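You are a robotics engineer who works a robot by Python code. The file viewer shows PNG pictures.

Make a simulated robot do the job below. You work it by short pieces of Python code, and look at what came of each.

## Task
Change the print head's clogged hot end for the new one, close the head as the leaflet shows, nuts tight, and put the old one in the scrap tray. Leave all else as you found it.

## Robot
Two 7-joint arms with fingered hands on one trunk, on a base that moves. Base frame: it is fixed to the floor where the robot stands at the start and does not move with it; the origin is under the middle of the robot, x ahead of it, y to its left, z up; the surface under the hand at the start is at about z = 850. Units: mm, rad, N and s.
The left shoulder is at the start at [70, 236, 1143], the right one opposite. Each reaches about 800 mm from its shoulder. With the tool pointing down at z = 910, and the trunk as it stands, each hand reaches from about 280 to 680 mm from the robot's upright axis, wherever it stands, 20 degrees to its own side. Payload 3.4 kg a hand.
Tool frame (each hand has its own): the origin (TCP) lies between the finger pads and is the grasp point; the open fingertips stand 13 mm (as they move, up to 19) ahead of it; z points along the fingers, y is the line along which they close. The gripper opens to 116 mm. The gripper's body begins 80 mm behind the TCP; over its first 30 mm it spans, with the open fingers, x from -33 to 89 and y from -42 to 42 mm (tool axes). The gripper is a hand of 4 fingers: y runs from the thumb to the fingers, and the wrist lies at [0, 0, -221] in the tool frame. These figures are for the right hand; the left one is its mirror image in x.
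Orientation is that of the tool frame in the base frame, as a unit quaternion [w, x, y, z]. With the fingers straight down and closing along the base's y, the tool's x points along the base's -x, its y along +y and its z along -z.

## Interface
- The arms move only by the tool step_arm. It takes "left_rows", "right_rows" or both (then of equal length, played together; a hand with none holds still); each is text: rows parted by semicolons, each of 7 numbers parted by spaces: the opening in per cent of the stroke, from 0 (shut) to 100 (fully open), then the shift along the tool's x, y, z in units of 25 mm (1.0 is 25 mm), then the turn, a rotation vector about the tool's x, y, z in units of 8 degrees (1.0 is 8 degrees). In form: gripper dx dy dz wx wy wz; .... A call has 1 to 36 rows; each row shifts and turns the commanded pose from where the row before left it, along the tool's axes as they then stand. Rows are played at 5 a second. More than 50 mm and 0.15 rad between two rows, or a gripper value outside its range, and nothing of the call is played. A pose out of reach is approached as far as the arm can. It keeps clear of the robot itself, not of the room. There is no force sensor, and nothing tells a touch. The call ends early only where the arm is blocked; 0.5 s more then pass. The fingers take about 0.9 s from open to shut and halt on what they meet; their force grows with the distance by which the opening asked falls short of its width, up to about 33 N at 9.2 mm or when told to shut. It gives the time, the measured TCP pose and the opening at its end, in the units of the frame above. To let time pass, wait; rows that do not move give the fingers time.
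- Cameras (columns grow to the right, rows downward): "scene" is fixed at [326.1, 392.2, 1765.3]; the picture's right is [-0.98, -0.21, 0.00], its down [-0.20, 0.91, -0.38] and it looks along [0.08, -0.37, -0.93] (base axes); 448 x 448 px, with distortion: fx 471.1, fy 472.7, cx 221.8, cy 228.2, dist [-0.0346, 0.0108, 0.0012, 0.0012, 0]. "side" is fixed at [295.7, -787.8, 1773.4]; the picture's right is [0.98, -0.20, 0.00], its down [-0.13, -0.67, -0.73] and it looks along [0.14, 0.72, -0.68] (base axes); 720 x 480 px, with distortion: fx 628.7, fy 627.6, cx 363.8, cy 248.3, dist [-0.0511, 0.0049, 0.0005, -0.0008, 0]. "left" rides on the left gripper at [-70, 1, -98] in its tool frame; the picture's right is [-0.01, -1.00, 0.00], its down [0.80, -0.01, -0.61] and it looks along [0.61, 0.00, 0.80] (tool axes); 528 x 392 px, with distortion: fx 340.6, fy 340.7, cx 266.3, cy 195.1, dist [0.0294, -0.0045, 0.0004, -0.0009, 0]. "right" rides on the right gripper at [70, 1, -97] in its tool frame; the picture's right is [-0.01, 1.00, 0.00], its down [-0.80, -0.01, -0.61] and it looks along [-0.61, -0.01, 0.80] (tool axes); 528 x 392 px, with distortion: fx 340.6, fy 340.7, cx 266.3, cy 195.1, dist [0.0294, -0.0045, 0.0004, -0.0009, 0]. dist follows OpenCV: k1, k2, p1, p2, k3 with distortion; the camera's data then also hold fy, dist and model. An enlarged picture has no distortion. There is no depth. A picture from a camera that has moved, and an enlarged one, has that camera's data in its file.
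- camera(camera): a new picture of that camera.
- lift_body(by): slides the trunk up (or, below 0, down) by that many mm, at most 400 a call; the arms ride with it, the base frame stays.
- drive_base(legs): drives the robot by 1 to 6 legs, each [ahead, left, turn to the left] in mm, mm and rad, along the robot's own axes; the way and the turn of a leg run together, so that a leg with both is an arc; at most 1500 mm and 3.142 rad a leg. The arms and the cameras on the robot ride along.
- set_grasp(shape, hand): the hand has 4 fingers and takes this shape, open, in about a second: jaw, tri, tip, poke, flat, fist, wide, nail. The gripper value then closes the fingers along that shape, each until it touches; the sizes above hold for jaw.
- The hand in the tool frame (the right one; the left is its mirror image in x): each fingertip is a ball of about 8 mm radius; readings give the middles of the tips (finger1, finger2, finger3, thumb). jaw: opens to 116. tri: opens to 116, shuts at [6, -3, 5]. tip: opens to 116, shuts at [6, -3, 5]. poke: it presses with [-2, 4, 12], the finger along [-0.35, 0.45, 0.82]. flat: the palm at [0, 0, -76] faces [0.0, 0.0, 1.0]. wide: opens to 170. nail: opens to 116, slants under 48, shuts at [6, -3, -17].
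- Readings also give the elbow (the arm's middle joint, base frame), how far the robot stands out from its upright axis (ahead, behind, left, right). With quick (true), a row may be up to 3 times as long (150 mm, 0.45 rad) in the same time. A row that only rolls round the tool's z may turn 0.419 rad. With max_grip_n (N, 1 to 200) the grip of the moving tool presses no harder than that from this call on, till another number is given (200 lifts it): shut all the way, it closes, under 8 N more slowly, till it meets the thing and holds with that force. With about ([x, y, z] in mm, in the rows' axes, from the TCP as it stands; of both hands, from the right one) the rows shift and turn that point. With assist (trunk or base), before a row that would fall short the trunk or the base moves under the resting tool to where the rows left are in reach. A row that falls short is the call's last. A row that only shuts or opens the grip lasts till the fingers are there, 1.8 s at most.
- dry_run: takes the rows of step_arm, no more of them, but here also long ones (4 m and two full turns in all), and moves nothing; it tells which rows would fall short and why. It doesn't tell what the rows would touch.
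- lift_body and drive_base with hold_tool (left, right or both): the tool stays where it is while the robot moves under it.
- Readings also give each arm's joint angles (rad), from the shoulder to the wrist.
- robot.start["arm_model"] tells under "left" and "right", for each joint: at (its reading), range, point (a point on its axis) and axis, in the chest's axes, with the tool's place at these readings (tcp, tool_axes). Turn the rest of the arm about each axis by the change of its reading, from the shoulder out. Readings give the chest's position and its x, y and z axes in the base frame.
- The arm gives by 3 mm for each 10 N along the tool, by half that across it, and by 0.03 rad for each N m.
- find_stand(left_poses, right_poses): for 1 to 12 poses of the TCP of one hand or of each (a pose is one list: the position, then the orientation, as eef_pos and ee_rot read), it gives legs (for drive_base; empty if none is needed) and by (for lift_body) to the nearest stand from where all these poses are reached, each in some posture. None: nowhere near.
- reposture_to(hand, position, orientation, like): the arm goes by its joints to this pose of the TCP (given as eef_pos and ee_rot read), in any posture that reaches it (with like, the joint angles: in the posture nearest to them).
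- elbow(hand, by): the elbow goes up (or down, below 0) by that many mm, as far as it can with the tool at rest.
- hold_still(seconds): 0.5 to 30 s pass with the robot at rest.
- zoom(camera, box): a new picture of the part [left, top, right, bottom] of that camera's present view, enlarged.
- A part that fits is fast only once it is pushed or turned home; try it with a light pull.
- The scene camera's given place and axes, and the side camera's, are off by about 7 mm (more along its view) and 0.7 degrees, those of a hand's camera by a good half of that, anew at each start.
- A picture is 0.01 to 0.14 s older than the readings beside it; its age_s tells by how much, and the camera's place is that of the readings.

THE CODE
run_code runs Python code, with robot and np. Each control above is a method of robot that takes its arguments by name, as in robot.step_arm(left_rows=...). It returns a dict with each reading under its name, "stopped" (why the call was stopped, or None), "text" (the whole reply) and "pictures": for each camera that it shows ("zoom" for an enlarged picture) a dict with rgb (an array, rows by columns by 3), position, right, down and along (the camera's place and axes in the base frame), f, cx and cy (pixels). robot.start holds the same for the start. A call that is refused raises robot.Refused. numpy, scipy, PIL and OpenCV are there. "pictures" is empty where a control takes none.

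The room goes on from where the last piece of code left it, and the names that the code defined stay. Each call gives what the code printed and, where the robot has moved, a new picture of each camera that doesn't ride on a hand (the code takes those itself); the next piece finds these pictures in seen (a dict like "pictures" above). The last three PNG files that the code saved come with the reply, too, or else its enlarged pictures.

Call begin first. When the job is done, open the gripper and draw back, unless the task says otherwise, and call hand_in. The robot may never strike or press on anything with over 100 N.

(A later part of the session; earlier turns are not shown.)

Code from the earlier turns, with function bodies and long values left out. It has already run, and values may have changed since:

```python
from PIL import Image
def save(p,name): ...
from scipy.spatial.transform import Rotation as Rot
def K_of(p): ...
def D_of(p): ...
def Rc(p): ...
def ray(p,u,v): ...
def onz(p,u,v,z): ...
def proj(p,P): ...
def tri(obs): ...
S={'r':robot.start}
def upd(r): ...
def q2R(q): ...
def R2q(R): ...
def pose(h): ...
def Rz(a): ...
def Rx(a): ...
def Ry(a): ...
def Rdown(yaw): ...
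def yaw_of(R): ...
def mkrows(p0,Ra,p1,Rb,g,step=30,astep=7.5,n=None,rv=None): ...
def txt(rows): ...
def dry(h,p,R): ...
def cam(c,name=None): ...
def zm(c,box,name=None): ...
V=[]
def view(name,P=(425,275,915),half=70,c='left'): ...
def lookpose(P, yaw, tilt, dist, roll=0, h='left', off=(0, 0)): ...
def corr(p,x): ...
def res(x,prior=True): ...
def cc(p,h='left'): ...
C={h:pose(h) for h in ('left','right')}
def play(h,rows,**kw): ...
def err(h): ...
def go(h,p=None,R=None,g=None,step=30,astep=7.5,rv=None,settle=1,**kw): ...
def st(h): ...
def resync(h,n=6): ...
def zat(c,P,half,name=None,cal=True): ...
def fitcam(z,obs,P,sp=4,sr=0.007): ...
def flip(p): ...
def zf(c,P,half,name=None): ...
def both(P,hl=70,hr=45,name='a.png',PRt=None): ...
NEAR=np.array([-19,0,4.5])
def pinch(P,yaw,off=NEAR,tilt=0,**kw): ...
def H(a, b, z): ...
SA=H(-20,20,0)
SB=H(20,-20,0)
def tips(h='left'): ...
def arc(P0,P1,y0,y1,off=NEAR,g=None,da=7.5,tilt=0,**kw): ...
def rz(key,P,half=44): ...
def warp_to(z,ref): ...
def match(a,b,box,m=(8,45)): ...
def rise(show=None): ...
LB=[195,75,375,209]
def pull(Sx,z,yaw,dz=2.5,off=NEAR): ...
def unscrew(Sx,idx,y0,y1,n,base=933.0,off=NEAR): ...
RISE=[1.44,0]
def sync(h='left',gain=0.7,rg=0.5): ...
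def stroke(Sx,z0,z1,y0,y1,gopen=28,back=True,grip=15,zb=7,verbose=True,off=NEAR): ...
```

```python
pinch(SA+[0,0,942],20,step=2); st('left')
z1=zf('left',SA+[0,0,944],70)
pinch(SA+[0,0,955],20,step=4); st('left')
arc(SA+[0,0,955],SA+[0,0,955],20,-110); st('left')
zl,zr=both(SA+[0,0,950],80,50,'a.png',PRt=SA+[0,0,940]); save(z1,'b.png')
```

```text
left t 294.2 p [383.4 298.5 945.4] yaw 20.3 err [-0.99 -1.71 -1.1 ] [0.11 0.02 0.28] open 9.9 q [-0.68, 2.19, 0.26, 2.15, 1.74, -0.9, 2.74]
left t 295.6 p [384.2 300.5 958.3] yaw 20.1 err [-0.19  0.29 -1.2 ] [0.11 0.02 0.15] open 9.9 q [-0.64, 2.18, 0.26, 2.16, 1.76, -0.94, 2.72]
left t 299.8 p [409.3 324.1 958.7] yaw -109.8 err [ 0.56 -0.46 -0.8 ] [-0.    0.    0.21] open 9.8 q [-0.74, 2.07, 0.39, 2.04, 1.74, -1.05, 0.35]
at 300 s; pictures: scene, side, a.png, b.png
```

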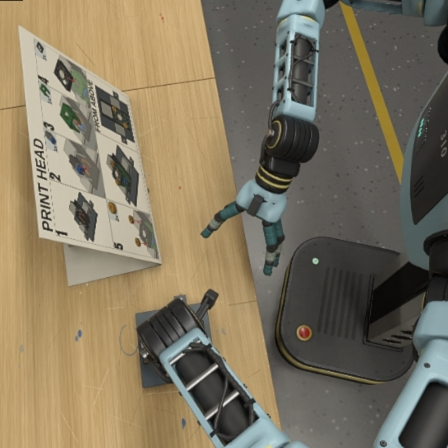

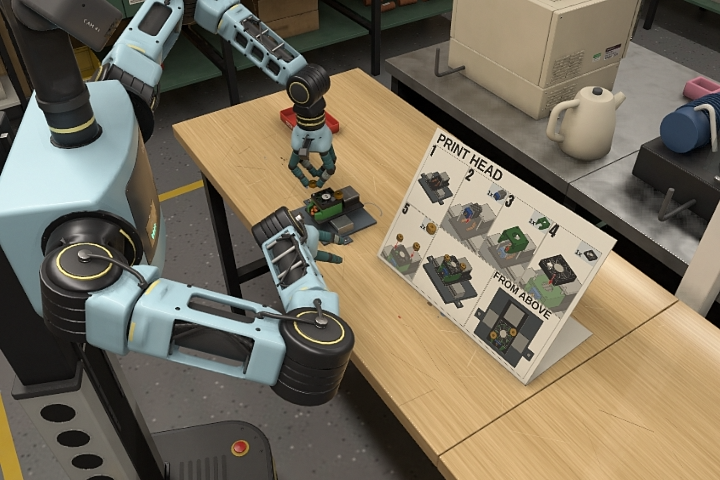

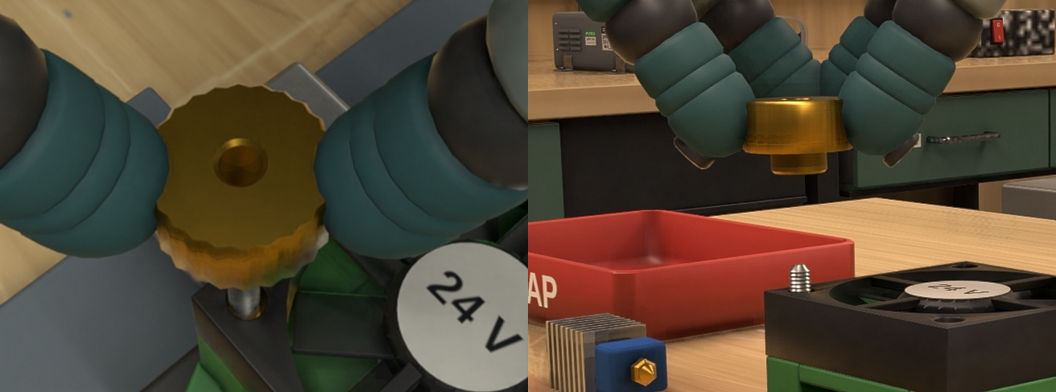

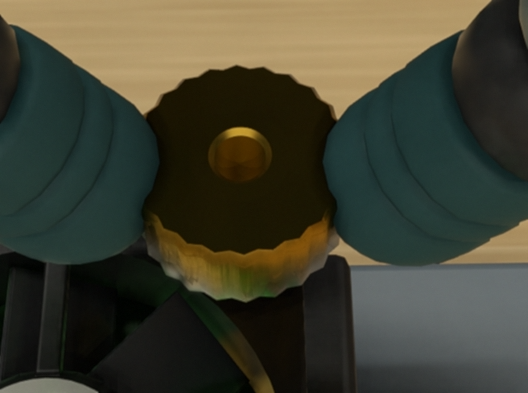

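```python
print('red dot',tri([(cc(V[3]),303,320),(cc(V[4]),12,208)]))
print('blue spot',tri([(cc(V[2]),273,322),(cc(V[3]),52,55)]))
print('tab screw',tri([(cc(V[0]),32,135),(cc(V[3]),312,296),(cc(V[4]),49,203)]))
PA=H(-95,135,0); print(PA)
pinch(SA+[0,0,965],-125)
pinch(PA+[0,0,965],-159); sync(); 
pa=cc(cam('left'))
pinch(PA+[0,0,890],-159); sync(); st('left')
pb=cc(cam('left','a.png'))
```

```text
red dot (array([459.4 , 205.74, 853.2 ]), [np.float64(0.20129397093742854), np.float64(0.2012939709374964)])
blue spot (array([361.58, 259.83, 850.68]), [np.float64(0.5388791284596061), np.float64(0.5388791284595047)])
tab screw (array([457.35, 218.39, 859.12]), [np.float64(0.35840555919111877), np.float64(0.22457231463980498), np.float64(0.30902340520544014)])
[290.87 387.     0.  ]
left t 303.8 p [309.4 393.2 893.7] yaw -159.0 err [ 0.24 -0.18 -0.24] [ 0.04  0.12 -0.01] open 9.8 q [-0.64, 1.06, 0.4, 2.21, 1.06, -1.58, -0.83]
at 304 s; pictures: scene, side, a.png
```

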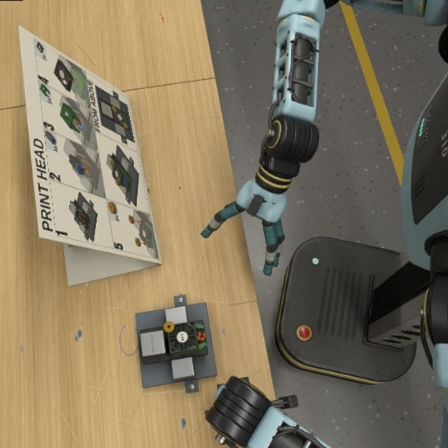

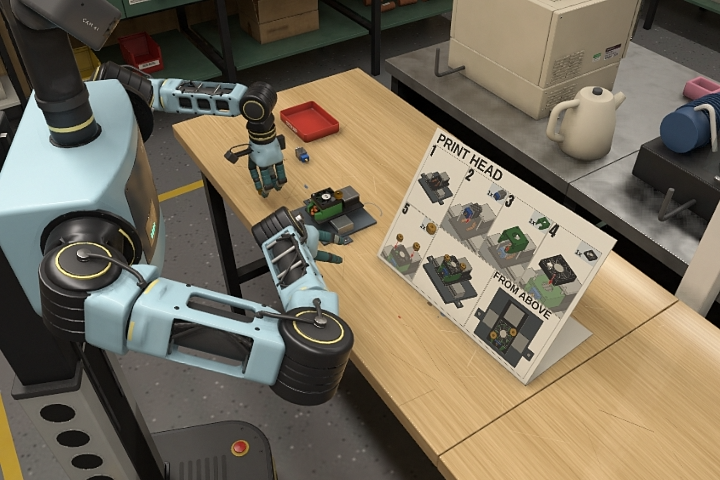

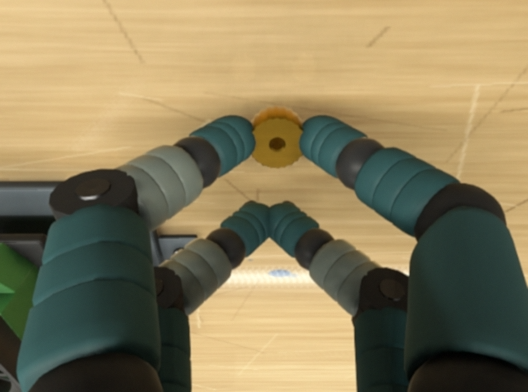

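```python
pinch(PA+[0,0,868],-159,step=8); sync(gain=0.5); st('left')
ims=[]
for z in (865,863,861.5):
    pinch(PA+[0,0,z],-159); st('left')
    ims.append(rz('PA',PA+[0,0,860],30)['rgb'][:392])
Image.fromarray(np.hstack(ims)).save('a.png')
```

```text
left t 304.9 p [308.1 394.1 872.2] yaw -159.0 err [-0.25  0.15 -0.15] [ 0.08 -0.1  -0.01] open 9.8 q [-0.64, 1.05, 0.34, 2.18, 1.02, -1.52, -0.84]
left t 305.5 p [308.4 394.9 869.3] yaw -159.0 err [-0.21  1.09 -0.2 ] [ 0.18 -0.32 -0.02] open 9.8 q [-0.64, 1.05, 0.33, 2.17, 1.02, -1.51, -0.84]
left t 306.0 p [309.2 395.1 868.4] yaw -159.0 err [0.59 1.29 0.9 ] [ 0.18 -0.32 -0.02] open 9.8 q [-0.64, 1.05, 0.32, 2.17, 1.01, -1.5, -0.84]
left t 306.5 p [309.2 395.4 866.6] yaw -159.0 err [0.59 1.59 0.6 ] [ 0.18 -0.32 -0.02] open 9.8 q [-0.64, 1.05, 0.31, 2.16, 1.01, -1.5, -0.84]
at 306 s; pictures: scene, side, a.png
```

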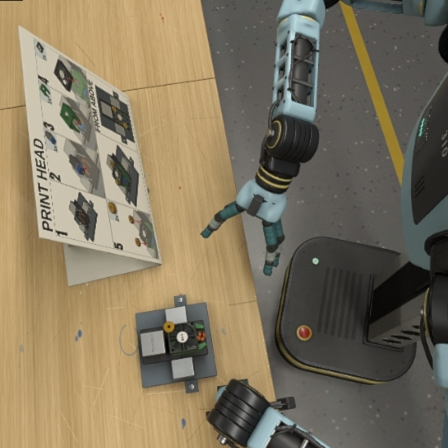

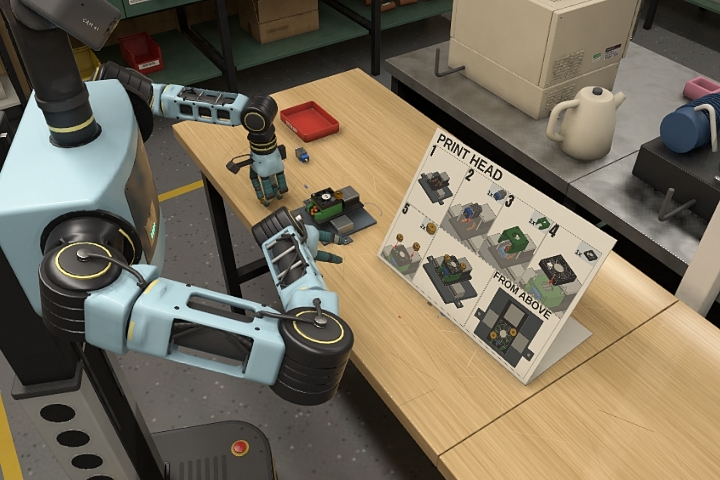

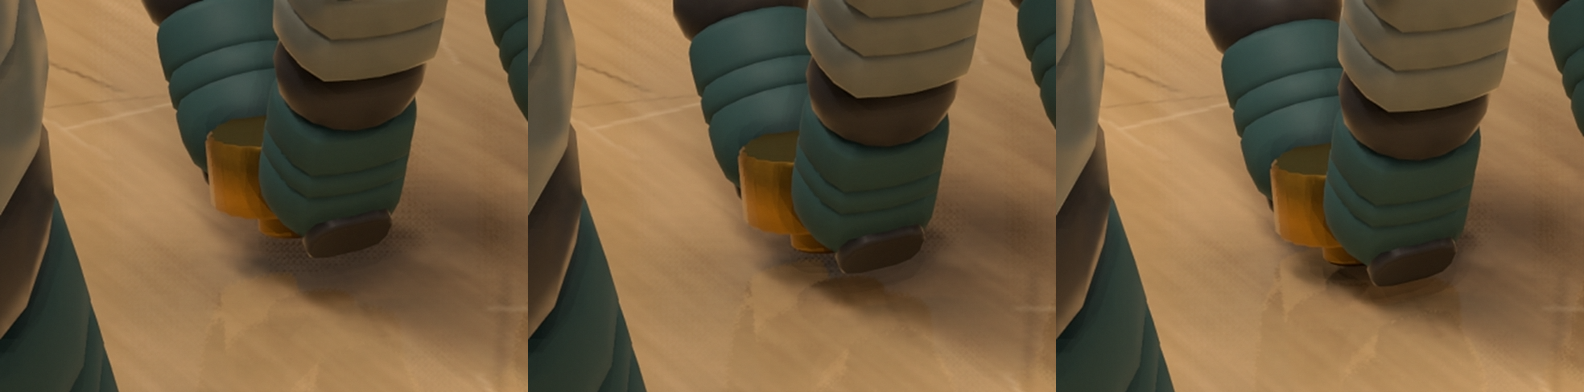

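```python
ims=[ims[-1]]
for z in (860.7,859.9):
    pinch(PA+[0,0,z],-159); st('left')
    ims.append(rz('PA',PA+[0,0,860],30)['rgb'][:392])
    print(match(ims[-2],ims[-1],(205,140,290,270),(10,20)))
Image.fromarray(np.hstack(ims)).save('a.png')
```

```text
left t 307.0 p [307.6 393.8 865.1] yaw -159.0 err [-1.01 -0.01 -0.1 ] [ 0.18 -0.32 -0.02] open 9.8 q [-0.64, 1.05, 0.31, 2.16, 1.01, -1.5, -0.84]
(np.float32(-5.253311), np.float32(9.019836), 0.9851782321929932)
left t 307.4 p [307.5 393.7 865. ] yaw -159.0 err [-1.11 -0.11  0.6 ] [ 0.18 -0.32 -0.02] open 9.8 q [-0.64, 1.05, 0.31, 2.16, 1.01, -1.5, -0.84]
(np.float32(-0.95584106), np.float32(0.7158356), 0.997745931148529)
at 307 s; pictures: scene, side, a.png
```

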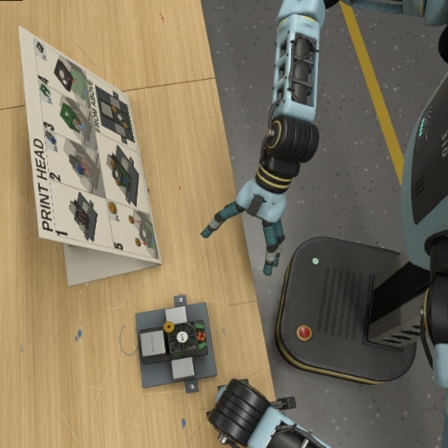

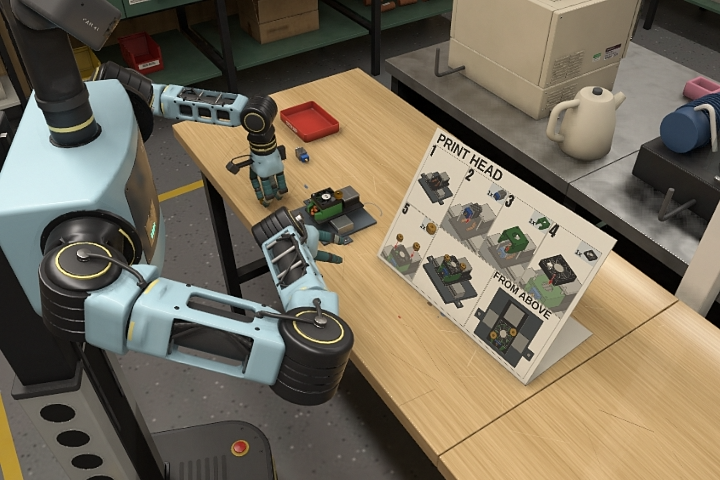

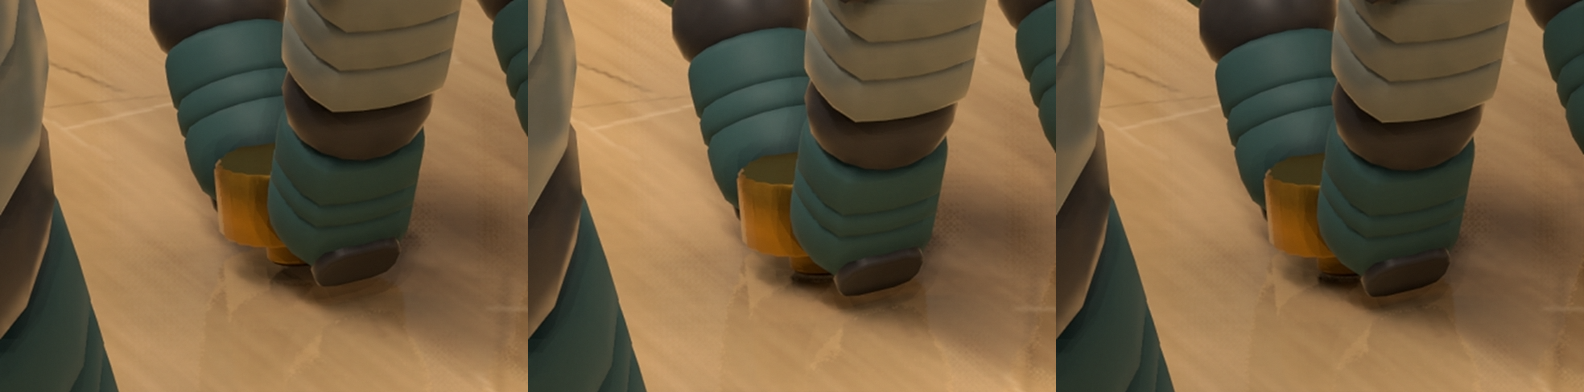

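```python
pinch(PA+[0,0,860.6],-159)
play('left',[[g,0,0,0,0,0,0] for g in (12,18,24,28,28)])
pinch(PA+[0,0,890],-159,step=6)
zl,zr=both(PA+[0,0,860],70,40,'a.png')
pinch(PA+[0,0,970],-159); pinch(SB+[0,0,970],-200); pinch(SB+[0,0,960],-275); sync(); pinch(SB+[0,0,945],-275,step=6); sync(gain=0.5); st('left')
zl,zr=both(SB+[0,0,935],100,54,'b.png',PRt=H(0,0,930))
```

```text
left t 318.1 p [453.7 265.5 949.6] yaw 85.0 err [0.7  0.32 0.05] [-0.04 -0.04 -0.01] open 34.1 q [-1.01, 2.28, 0.65, 1.88, 1.8, -1.02, -2.44]
at 318 s; pictures: scene, side, a.png, b.png
```

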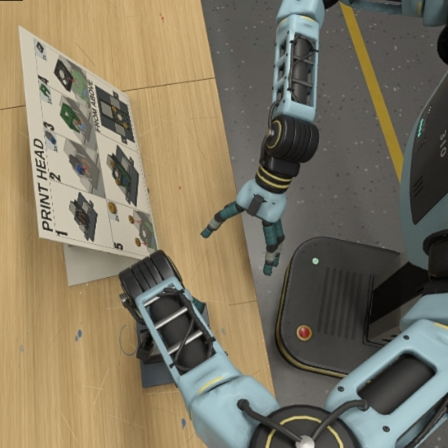

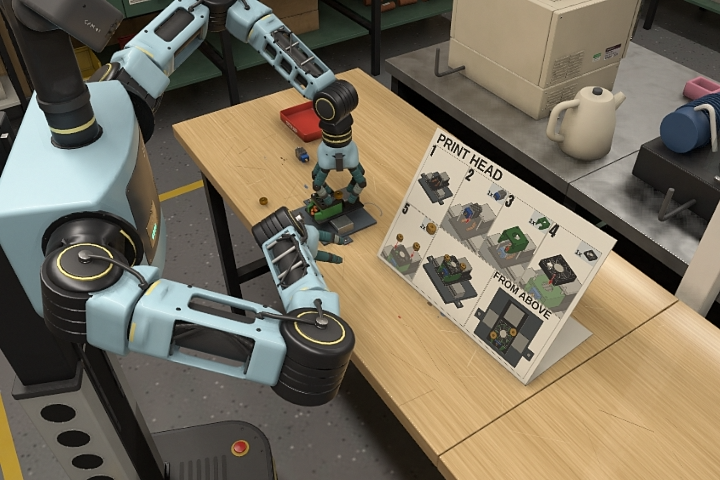

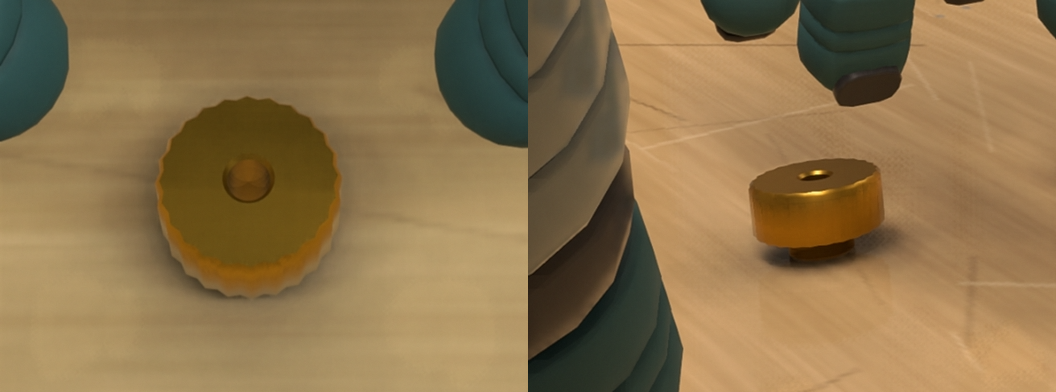

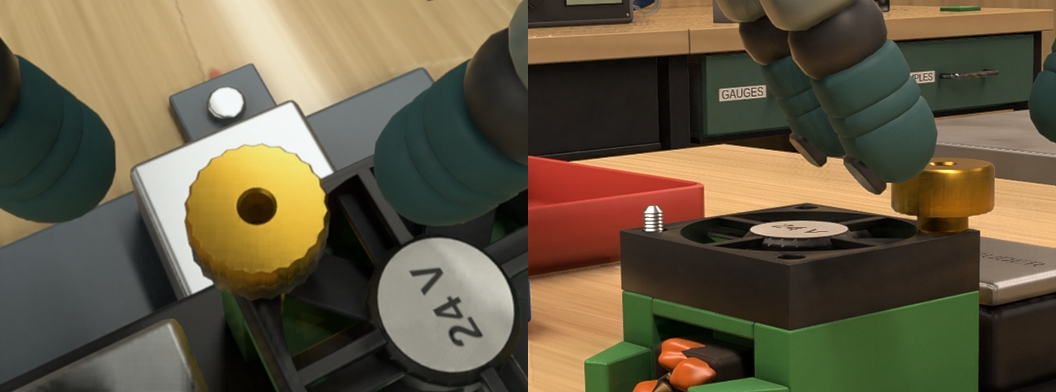

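```python
def camtool(z):
    # camera of picture z expressed in the tool frame (noise-free)
    p,R=z['tool']; q=dict(z); q['position']=R.T@(np.array(z['position'])-p)
    for k in('right','down','along'): q[k]=R.T@np.array(z[k])
    return q
pinch(SB+[0,0,933.5],-278,step=5); st('left')
zl,zr=both(SB+[0,0,935],90,54,'b.png',PRt=H(0,0,930))
zt=camtool(zl); print(zt['position'],zt['right'],zt['along']); print(proj(zt,[[-19,0,1.5],[-19,0,2.5],[-18,0,1.5],[-19,1,1.5]]))
print(proj(zt,S['r']['left_fingertips']))
```

```text
left t 319.3 p [452.  266.1 938.4] yaw 82.3 err [0.69 1.12 0.4 ] [-0.08  0.09  0.3 ] open 34.1 q [-1.04, 2.29, 0.65, 1.88, 1.78, -1.0, -2.48]
[-72.67   2.71 -99.94] [-0.  1. -0.] [0.61 0.   0.79]
[[258.36 198.8 ]
 [258.52 202.97]
 [258.5  190.9 ]
 [267.22 198.8 ]]
[[465.25 215.13]
 [435.72 -40.54]
 [ 89.01 -38.3 ]
 [ 42.49 205.1 ]]
at 319 s; pictures: scene, side, b.png
```

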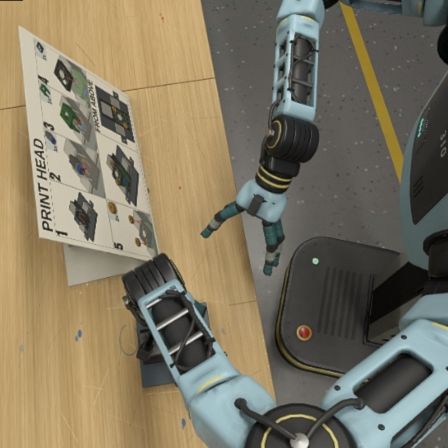

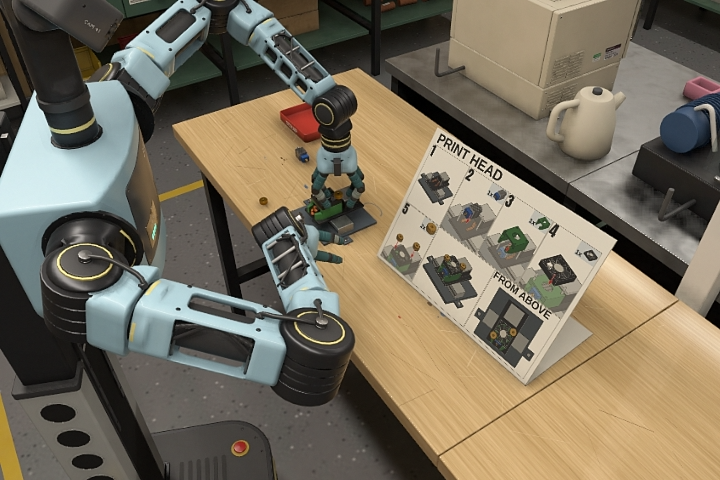

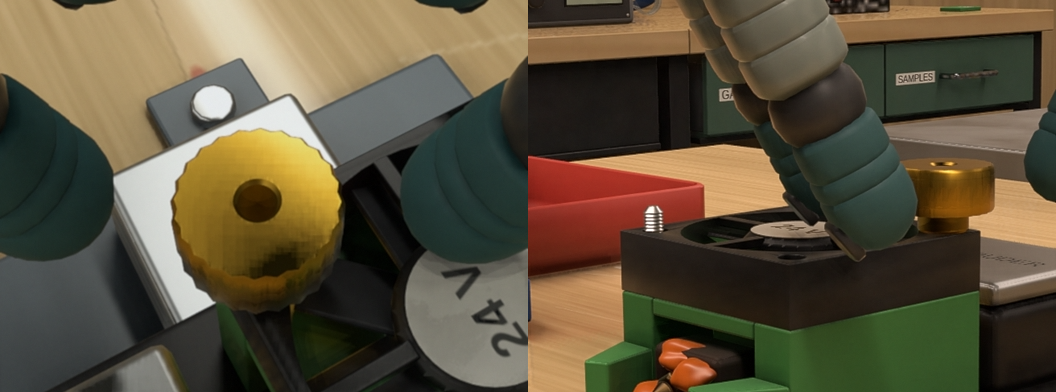

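```python
def unscrewB(n,base=932.8,y0=-278,y1=-105,grip=15):
    for i in range(n):
        r=RISE[1]; z=max(base+r,933.2)
        stroke(SB,z,z+0.3,y0,y1,back=False,grip=grip)
        if r>2.0:
            nn,f=pull(SB,z+0.3,y1)
            if abs(f[1]-nn[1])>4: print('FREE?'); return True
            pinch(SB+[0,0,z+0.3],y1,settle=0)
        play('left',[[28,0,0,0,0,0,0]]*2)
        pinch(SB+[0,0,z+9],y1)
        q=rise('b.png'); RISE[1]=q[1]-0.24
        arc(SB+[0,0,z+9],SB+[0,0,z+7],y1,y0)
        if RISE[1]-r<0.15 or RISE[1]-r>0.7: print('odd rise'); return False
pinch(SB+[0,0,938],-278)
unscrewB(1,grip=200)
```

```text
t 330 ea [-1.61  0.32  1.4 ] e0 [-0.31  0.72  0.9 ] ec [0.39 0.52 0.2 ] e1 [ 1.52  5.86 -2.  ] tips y 17.6 -17.8 13.1 -14.2
rise A 0.82 (0.58) B 0.51 (0.90) fan shift 1.49 1.29 (0.99)
at 337 s; pictures: scene, side, b.png
```

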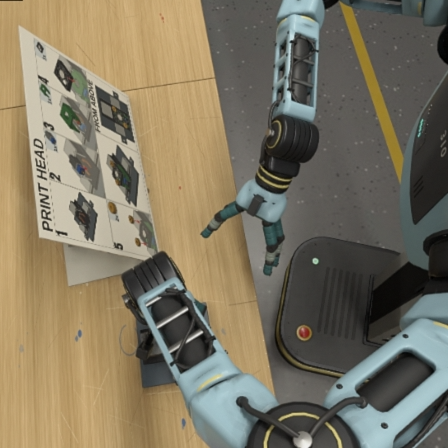

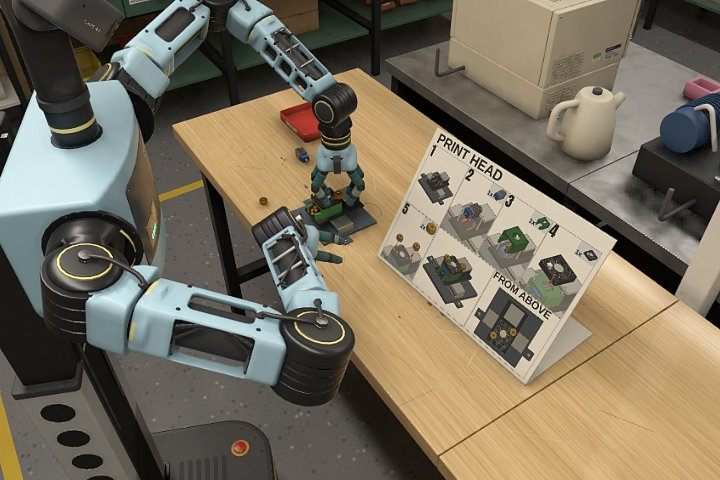

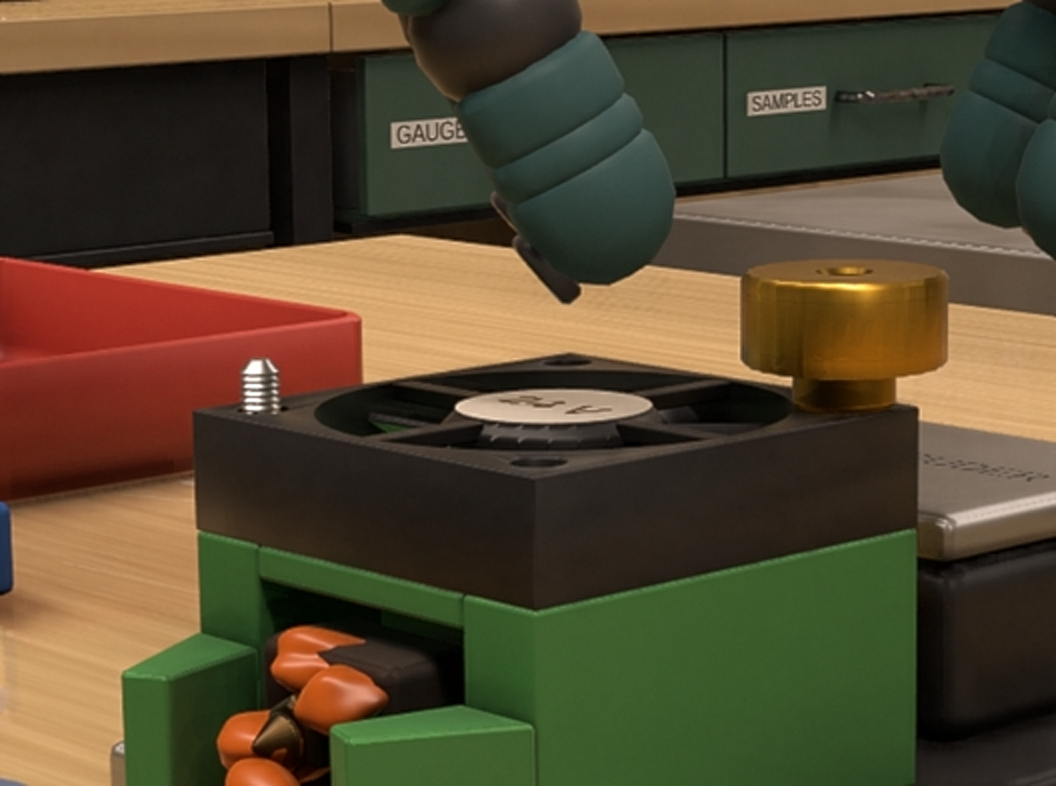

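```python
unscrewB(9,grip=12)
```

```text
t 347 ea [-0.21 -0.08 -0.7 ] e0 [-1.11 -0.78  0.4 ] ec [-1.31 -0.78  0.6 ] e1 [ 1.22  2.06 -1.4 ] tips y 17.7 -17.6 14.1 -16.5
rise A 0.81 (0.58) B 0.85 (0.93) fan shift 1.39 1.26 (0.99)
t 364 ea [-1.21 -0.68  0.  ] e0 [1.29 1.02 0.89] ec [1.19 0.92 0.79] e1 [ 1.92  0.76 -0.11] tips y 16.7 -15.9 14.9 -15.9
rise A 0.82 (0.58) B 1.15 (0.92) fan shift 1.48 1.28 (0.99)
t 381 ea [-0.51 -0.18 -0.01] e0 [-0.11  1.02 -0.31] ec [-0.91 -1.28 -0.71] e1 [ 0.82  2.96 -1.21] tips y 15.3 -15.5 15.3 -15.2
rise A 0.81 (0.58) B 1.49 (0.93) fan shift 1.38 1.27 (0.99)
t 398 ea [-0.71 -0.58 -1.71] e0 [-0.41 -0.18 -0.45] ec [-0.41  0.02 -0.35] e1 [-1.08  1.26 -0.85] tips y 17.1 -17.7 15.2 -15.2
rise A 0.79 (0.58) B 1.82 (0.90) fan shift 1.40 1.28 (0.99)
t 414 ea [-3.11  0.42 -0.45] e0 [-0.01 -0.18 -0.38] ec [ 1.39  0.12 -1.08] e1 [ 0.42  2.46 -1.58] tips y 19.5 -16.7 14.4 -14.6
rise A 0.81 (0.58) B 2.13 (0.93) fan shift 1.49 1.30 (0.99)
t 431 ea [ 0.39  1.02 -0.38] e0 [ 0.39  0.02 -0.99] ec [ 0.29 -0.18 -1.39] e1 [0.32 1.76 0.21] tips y 15.3 -13.8 14.1 -15.6
rise A 0.81 (0.58) B 2.46 (0.91) fan shift 1.44 1.30 (0.99)
t 448 ea [-0.41 -0.58 -0.39] e0 [-0.11 -0.08  0.78] ec [-0.51  0.82 -0.82] e1 [ 0.22  4.46 -0.92] tips y 18.2 -16.6 15.1 -14.6
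   pull: nut -0.2 -5.0 (0.99) back -0.9 -4.4 (0.99) dz 1.1
rise A 0.82 (0.58) B 2.79 (0.93) fan shift 1.45 1.29 (0.99)
t 467 ea [ 0.29  1.22 -1.32] e0 [ 1.19  1.62 -0.55] ec [ 1.39  0.82 -1.35] e1 [-0.28  1.86 -1.75] tips y 18.0 -16.1 15.6 -14.2
   pull: nut -0.1 -3.0 (0.93) back -1.6 -2.4 (0.97) dz 3.0
rise A 0.82 (0.58) B 3.04 (0.93) fan shift 1.48 1.29 (0.99)
t 485 ea [-0.21  2.12 -0.75] e0 [ 0.99 -0.88  0.3 ] ec [ 1.09 -0.88  0.3 ] e1 [ 0.02  4.66 -0.1 ] tips y 16.4 -14.8 13.0 -16.0
   pull: nut -0.1 -3.8 (0.99) back -0.6 -3.1 (0.99) dz 0.4
rise A 0.82 (0.58) B 3.06 (0.92) fan shift 1.50 1.32 (0.99)
odd rise
at 494 s; pictures: scene, side, c.png, b.png
```

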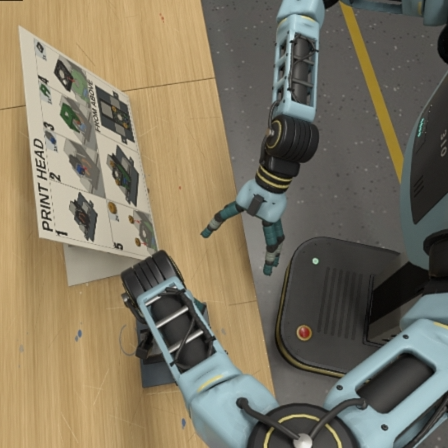

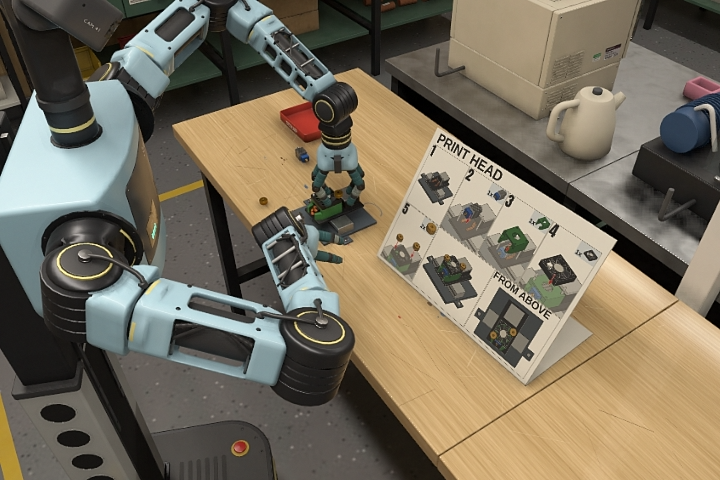

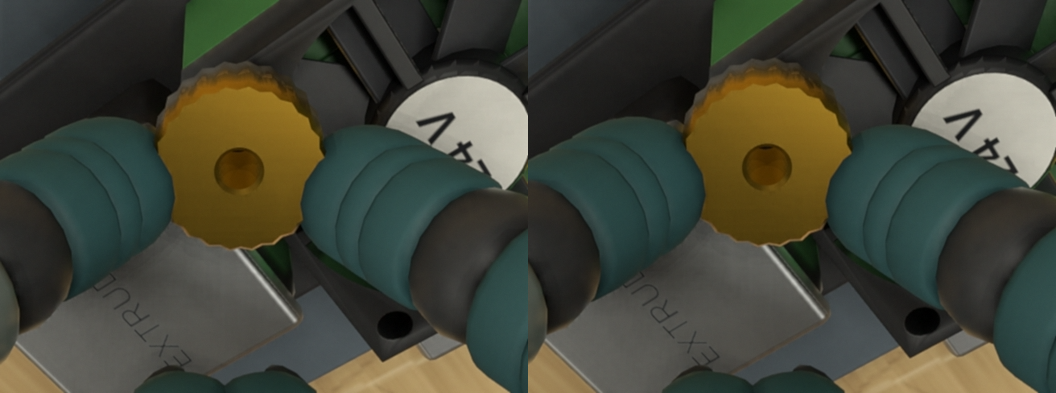

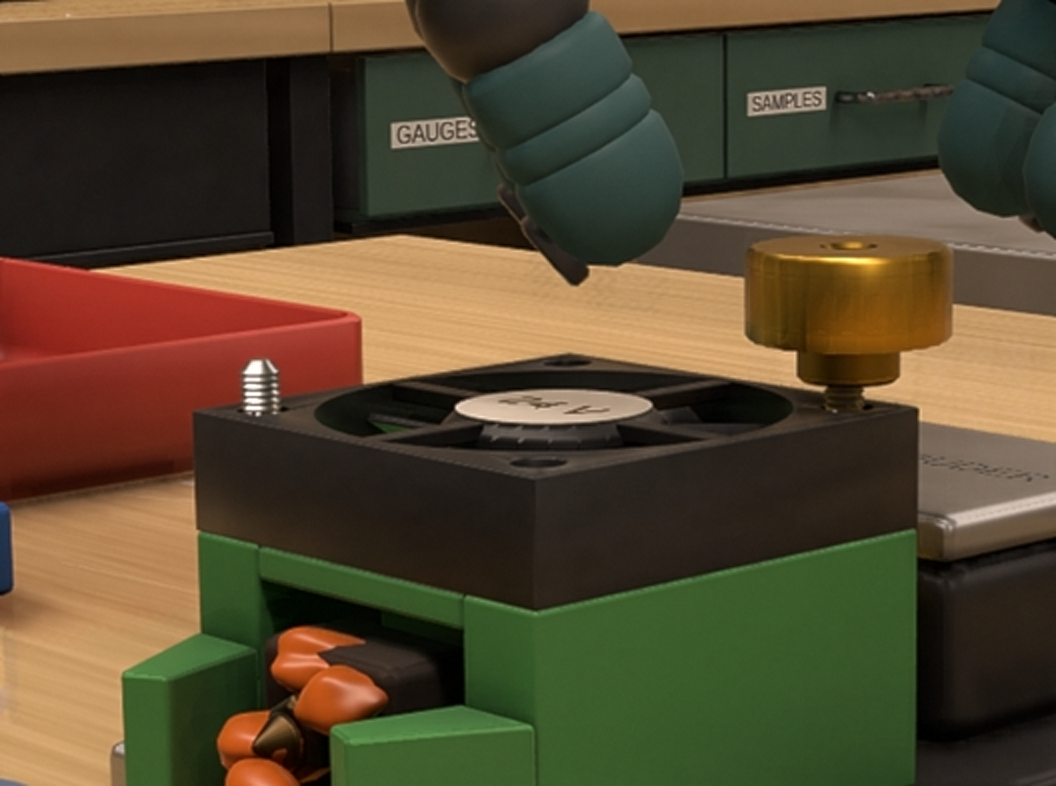

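```python
arc(SB+[0,0,943],SB+[0,0,943],-278,-159)
sync(gain=0.85); pinch(SB+[0,0,939],-159); sync(gain=0.5); pinch(SB+[0,0,935.3],-159); st('left')
zl=zf('left',SB+[0,0,938],90,'a.png'); zt=camtool(zl); print(proj(zt,[[-19,0,1.0]]))
play('left',[[0,0,0,0,0,0,0]]*2,max_grip_n=12); st('left'); print(S['r']['left_fingertips'])
pull(SB,935.3,-159,dz=3.5)
```

```text
left t 499.1 p [471.8 289.7 939.6] yaw -158.8 err [ 0.1 -0.9 -0.2] [ 0.36 -0.05  0.2 ] open 32.6 q [-0.95, 2.41, 0.46, 1.77, 1.98, -0.89, -0.56]
[[271.67 196.23]]
left t 500.9 p [471.7 289.6 939.7] yaw -158.8 err [ 0.  -1.  -0.1] [ 0.36 -0.05  0.2 ] open 13.6 q [-0.95, 2.41, 0.46, 1.77, 1.98, -0.89, -0.56]
[[-19.4, 14.5, 5.3], [18.2, 7.0, 4.9], [18.8, -6.7, 5.0], [-19.3, -19.4, 4.3]]
   pull: nut -0.9 3.3 (0.99) back -6.2 -7.6 (0.97) dz 4.2
at 502 s; pictures: scene, side, a.png, c.png
```

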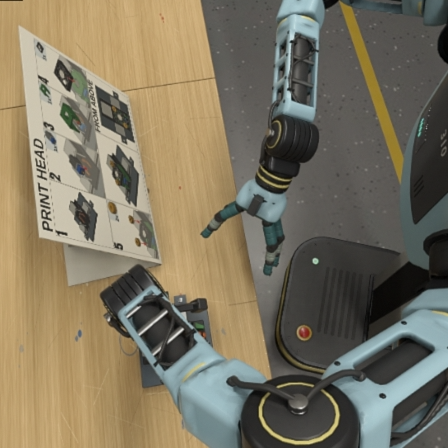

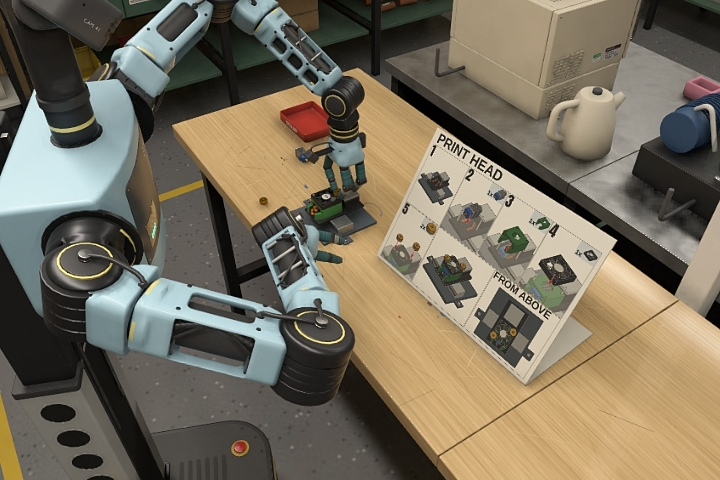

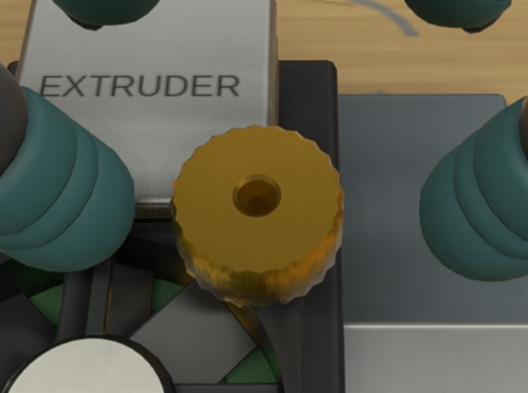

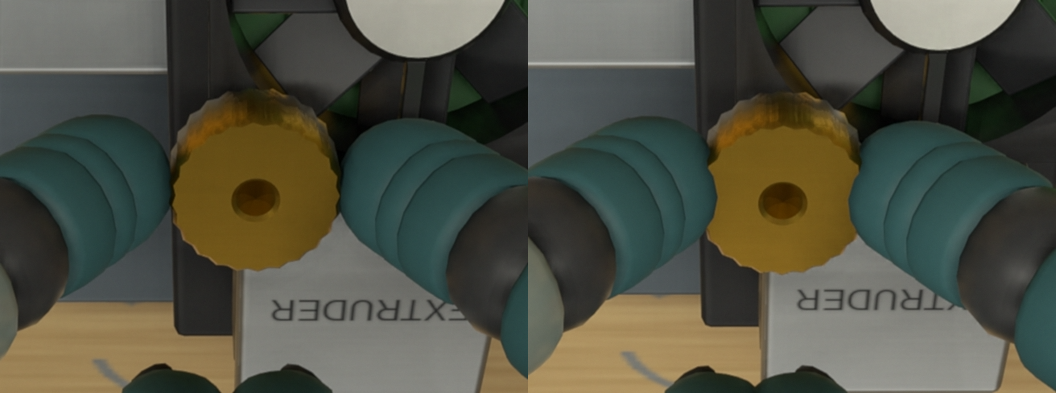

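```python
pinch(SB+[0,0,944],-159,step=2); pinch(SB+[0,0,955],-159,step=5); sync(gain=0.5)
arc(SB+[0,0,955],SB+[0,0,955],-159,-115); st('left')
zl,zr=both(SB+[0,0,950],80,50,'a.png',PRt=SB+[0,0,940]); print(proj(zr,[SB+[0,0,945],SB+[0,0,923]])+[528,0])
PB=H(-95,200,0); print(PB)
pinch(SB+[0,0,970],-130); pinch(PB+[0,0,970],-159); sync(); pinch(PB+[0,0,890],-159); sync(); pinch(PB+[0,0,868],-159,step=8); sync(gain=0.5); st('left')
zl,zr=both(PB+[0,0,865],80,40,'b.png')
```

```text
left t 505.3 p [462.  301.3 960. ] yaw -115.1 err [0.01 0.29 0.5 ] [-0.16  0.04 -0.07] open 11.4 q [-0.84, 2.37, 0.4, 1.83, 2.01, -0.91, 0.16]
[[790.79 166.65]
 [789.01 291.49]]
[267.47 447.64   0.  ]
left t 510.6 p [285.6 454.  872.8] yaw -159.4 err [ 0.2  -0.23  0.15] [-0.15 -0.14 -0.19] open 11.3 q [0.08, 1.94, -0.85, 2.1, 1.54, -0.73, -0.84]
at 511 s; pictures: scene, side, a.png, b.png
```

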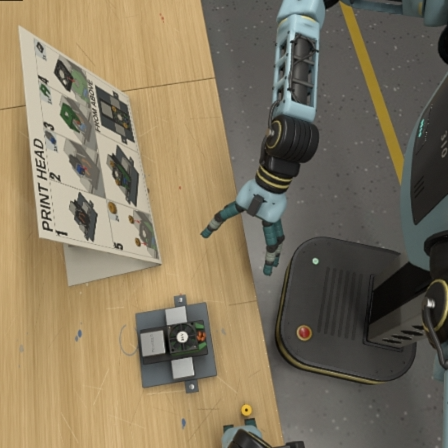

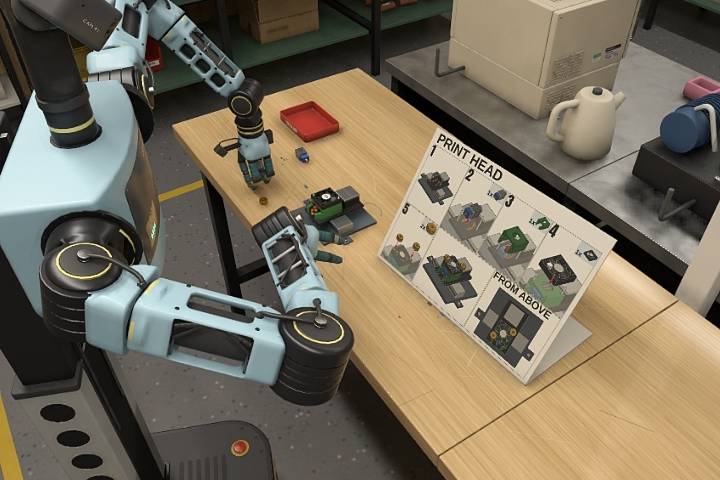

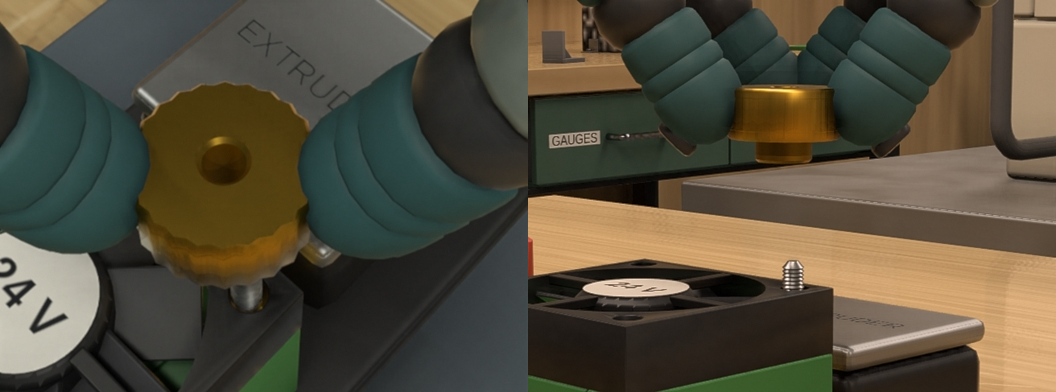

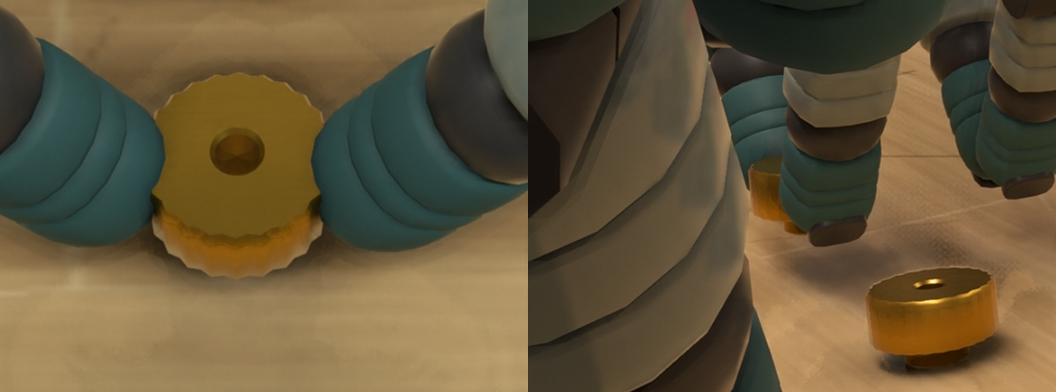

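```python
prev=None
for z in (863,861.5,860.5,859.7):
    pinch(PB+[0,0,z],-159); im=rz('PB',PB+[0,0,860],30)['rgb']
    if prev is not None: print(z,match(prev,im,(200,120,300,280),(10,20)),err('left')[0])
    prev=im
play('left',[[g,0,0,0,0,0,0] for g in (12,18,24,28,28)])
pinch(PB+[0,0,890],-159,step=6)
zl,zr=both(PB+[0,0,860],70,40,'a.png')
pinch(PB+[0,0,970],-159)
MID=np.array([0,0,4.5])
pinch(H(0,0,970),-158.9,off=MID,g=58); sync(); pinch(H(0,0,945),-158.9,off=MID); sync(gain=0.5); st('left')
zl,zr=both(H(0,0,923),160,70,'b.png')
```

```text
861.5 (np.float32(0.30978394), 10, 0.9196779727935791) [-0.71 -1.25  0.4 ]
860.5 (np.float32(-0.57803345), np.float32(7.216934), 0.9157846570014954) [-1.61 -0.15  0.3 ]
859.7 (np.float32(1.9199066), np.float32(5.020424), 0.9533018469810486) [-0.41 -0.75 -0.1 ]
left t 521.0 p [426.6 294.7 950. ] yaw -158.8 err [-0.75 -0.28  0.25] [ 0.07 -0.05  0.05] open 67.2 q [-0.83, 2.24, 0.44, 1.98, 1.82, -0.96, -0.46]
at 521 s; pictures: scene, side, a.png, b.png
```

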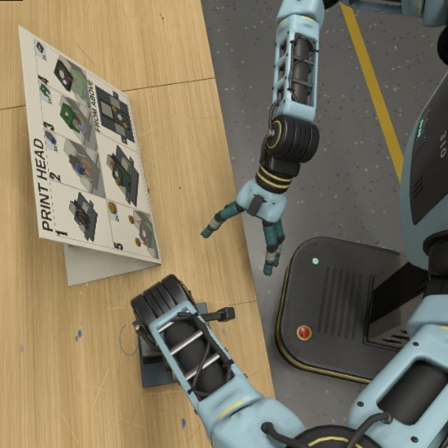

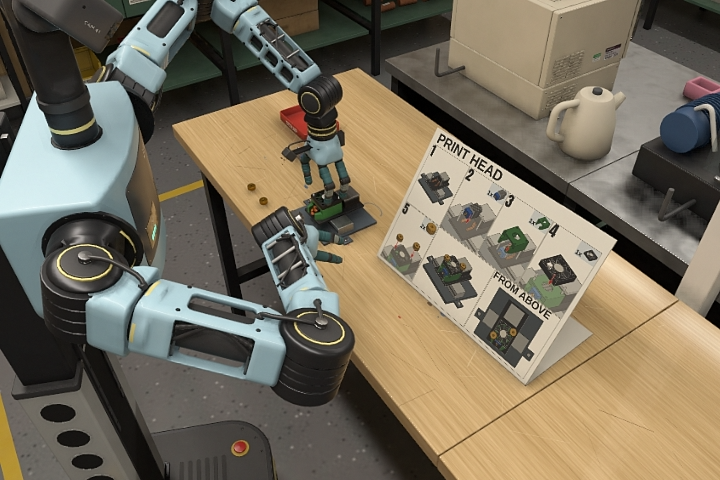

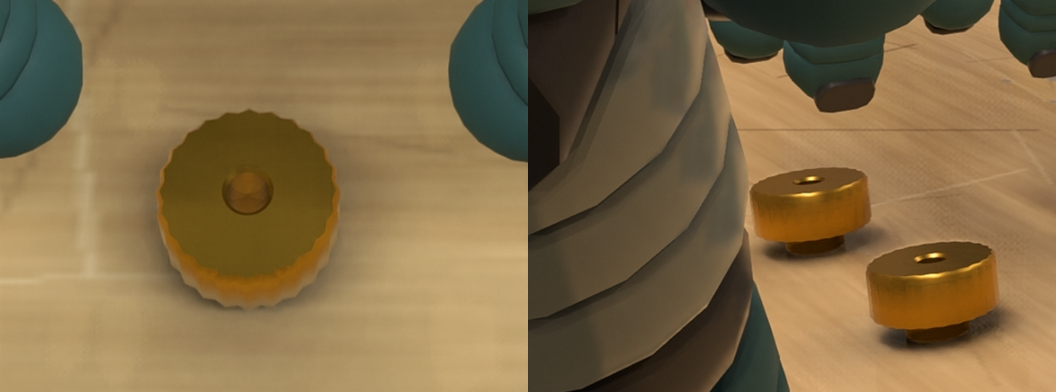

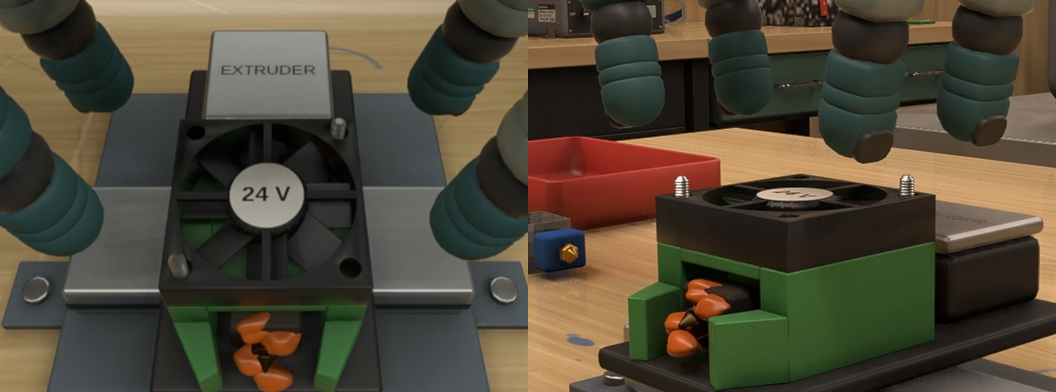

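```python
YH=-158.9
pinch(H(0,0,925),YH,off=MID,step=8); sync(gain=0.5); pinch(H(0,0,919.8),YH,off=MID); st('left')
zl,zr=both(H(0,0,923),130,70,'a.png')
zt=camtool(zl); print(proj(zt,[[0,0,1.3],[-20,20,1.3],[20,-20,1.3]]))
```

```text
left t 522.7 p [428.3 293.9 925.8] yaw -158.8 err [ 0.2  -1.35  1.5 ] [0.11 0.02 0.1 ] open 67.2 q [-0.92, 2.27, 0.44, 1.95, 1.79, -0.89, -0.44]
[[270.99 191.46]
 [394.6  292.27]
 [169.69 108.85]]
at 523 s; pictures: scene, side, a.png
```

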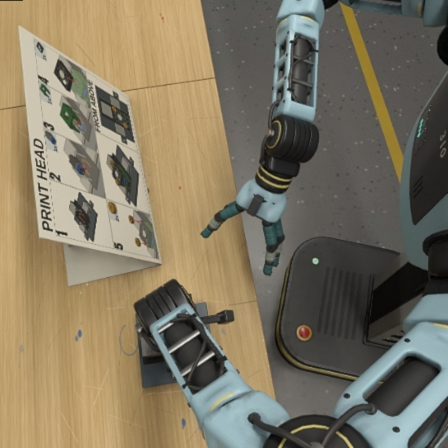

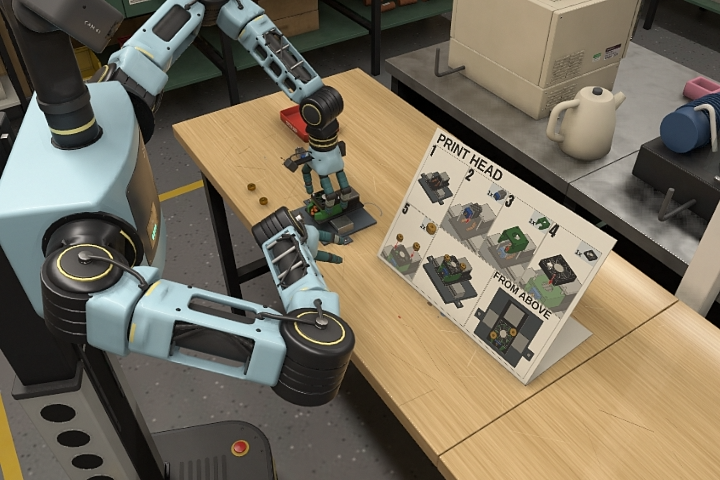

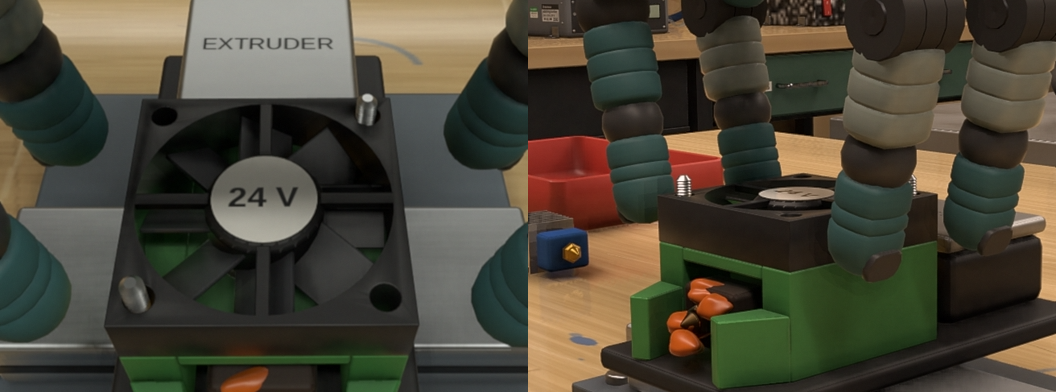

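```python
def nudge(d,h='left',w=(0,0,0),**kw):
    p,R=C[h]; return go(h,p+R@np.array(d,float),R@Rot.from_rotvec(np.radians(w)).as_matrix(),**kw)
def up(dz,h='left',**kw):
    p,R=C[h]; return go(h,p+[0,0,dz],R,**kw)
nudge([-0.6,-1.4,0.8])
play('left',[[0,0,0,0,0,0,0]]*4,max_grip_n=10); st('left'); print(S['r']['left_fingertips'])
FAN0=both(H(0,0,923),130,70,'a.png'); FANC=C['left']
up(4,step=1.5); st('left')
zl,zr=both(H(0,0,923),130,70,'b.png')
```

```text
left t 525.2 p [427.3 297.3 923.2] yaw -158.8 err [ 0.26  0.96 -0.3 ] [ 0.13 -0.09  0.1 ] open 44.9 q [-0.91, 2.27, 0.43, 1.95, 1.78, -0.89, -0.44]
[[-18.7, 30.5, 3.8], [18.9, 31.3, 4.2], [18.7, -30.0, 4.7], [-19.0, -29.9, 4.0]]
left t 526.2 p [428.5 296.5 926.7] yaw -158.9 err [ 1.46  0.16 -0.8 ] [ 0.13 -0.09 -0.01] open 44.9 q [-0.9, 2.26, 0.44, 1.96, 1.79, -0.9, -0.44]
at 526 s; pictures: scene, side, a.png, b.png
```

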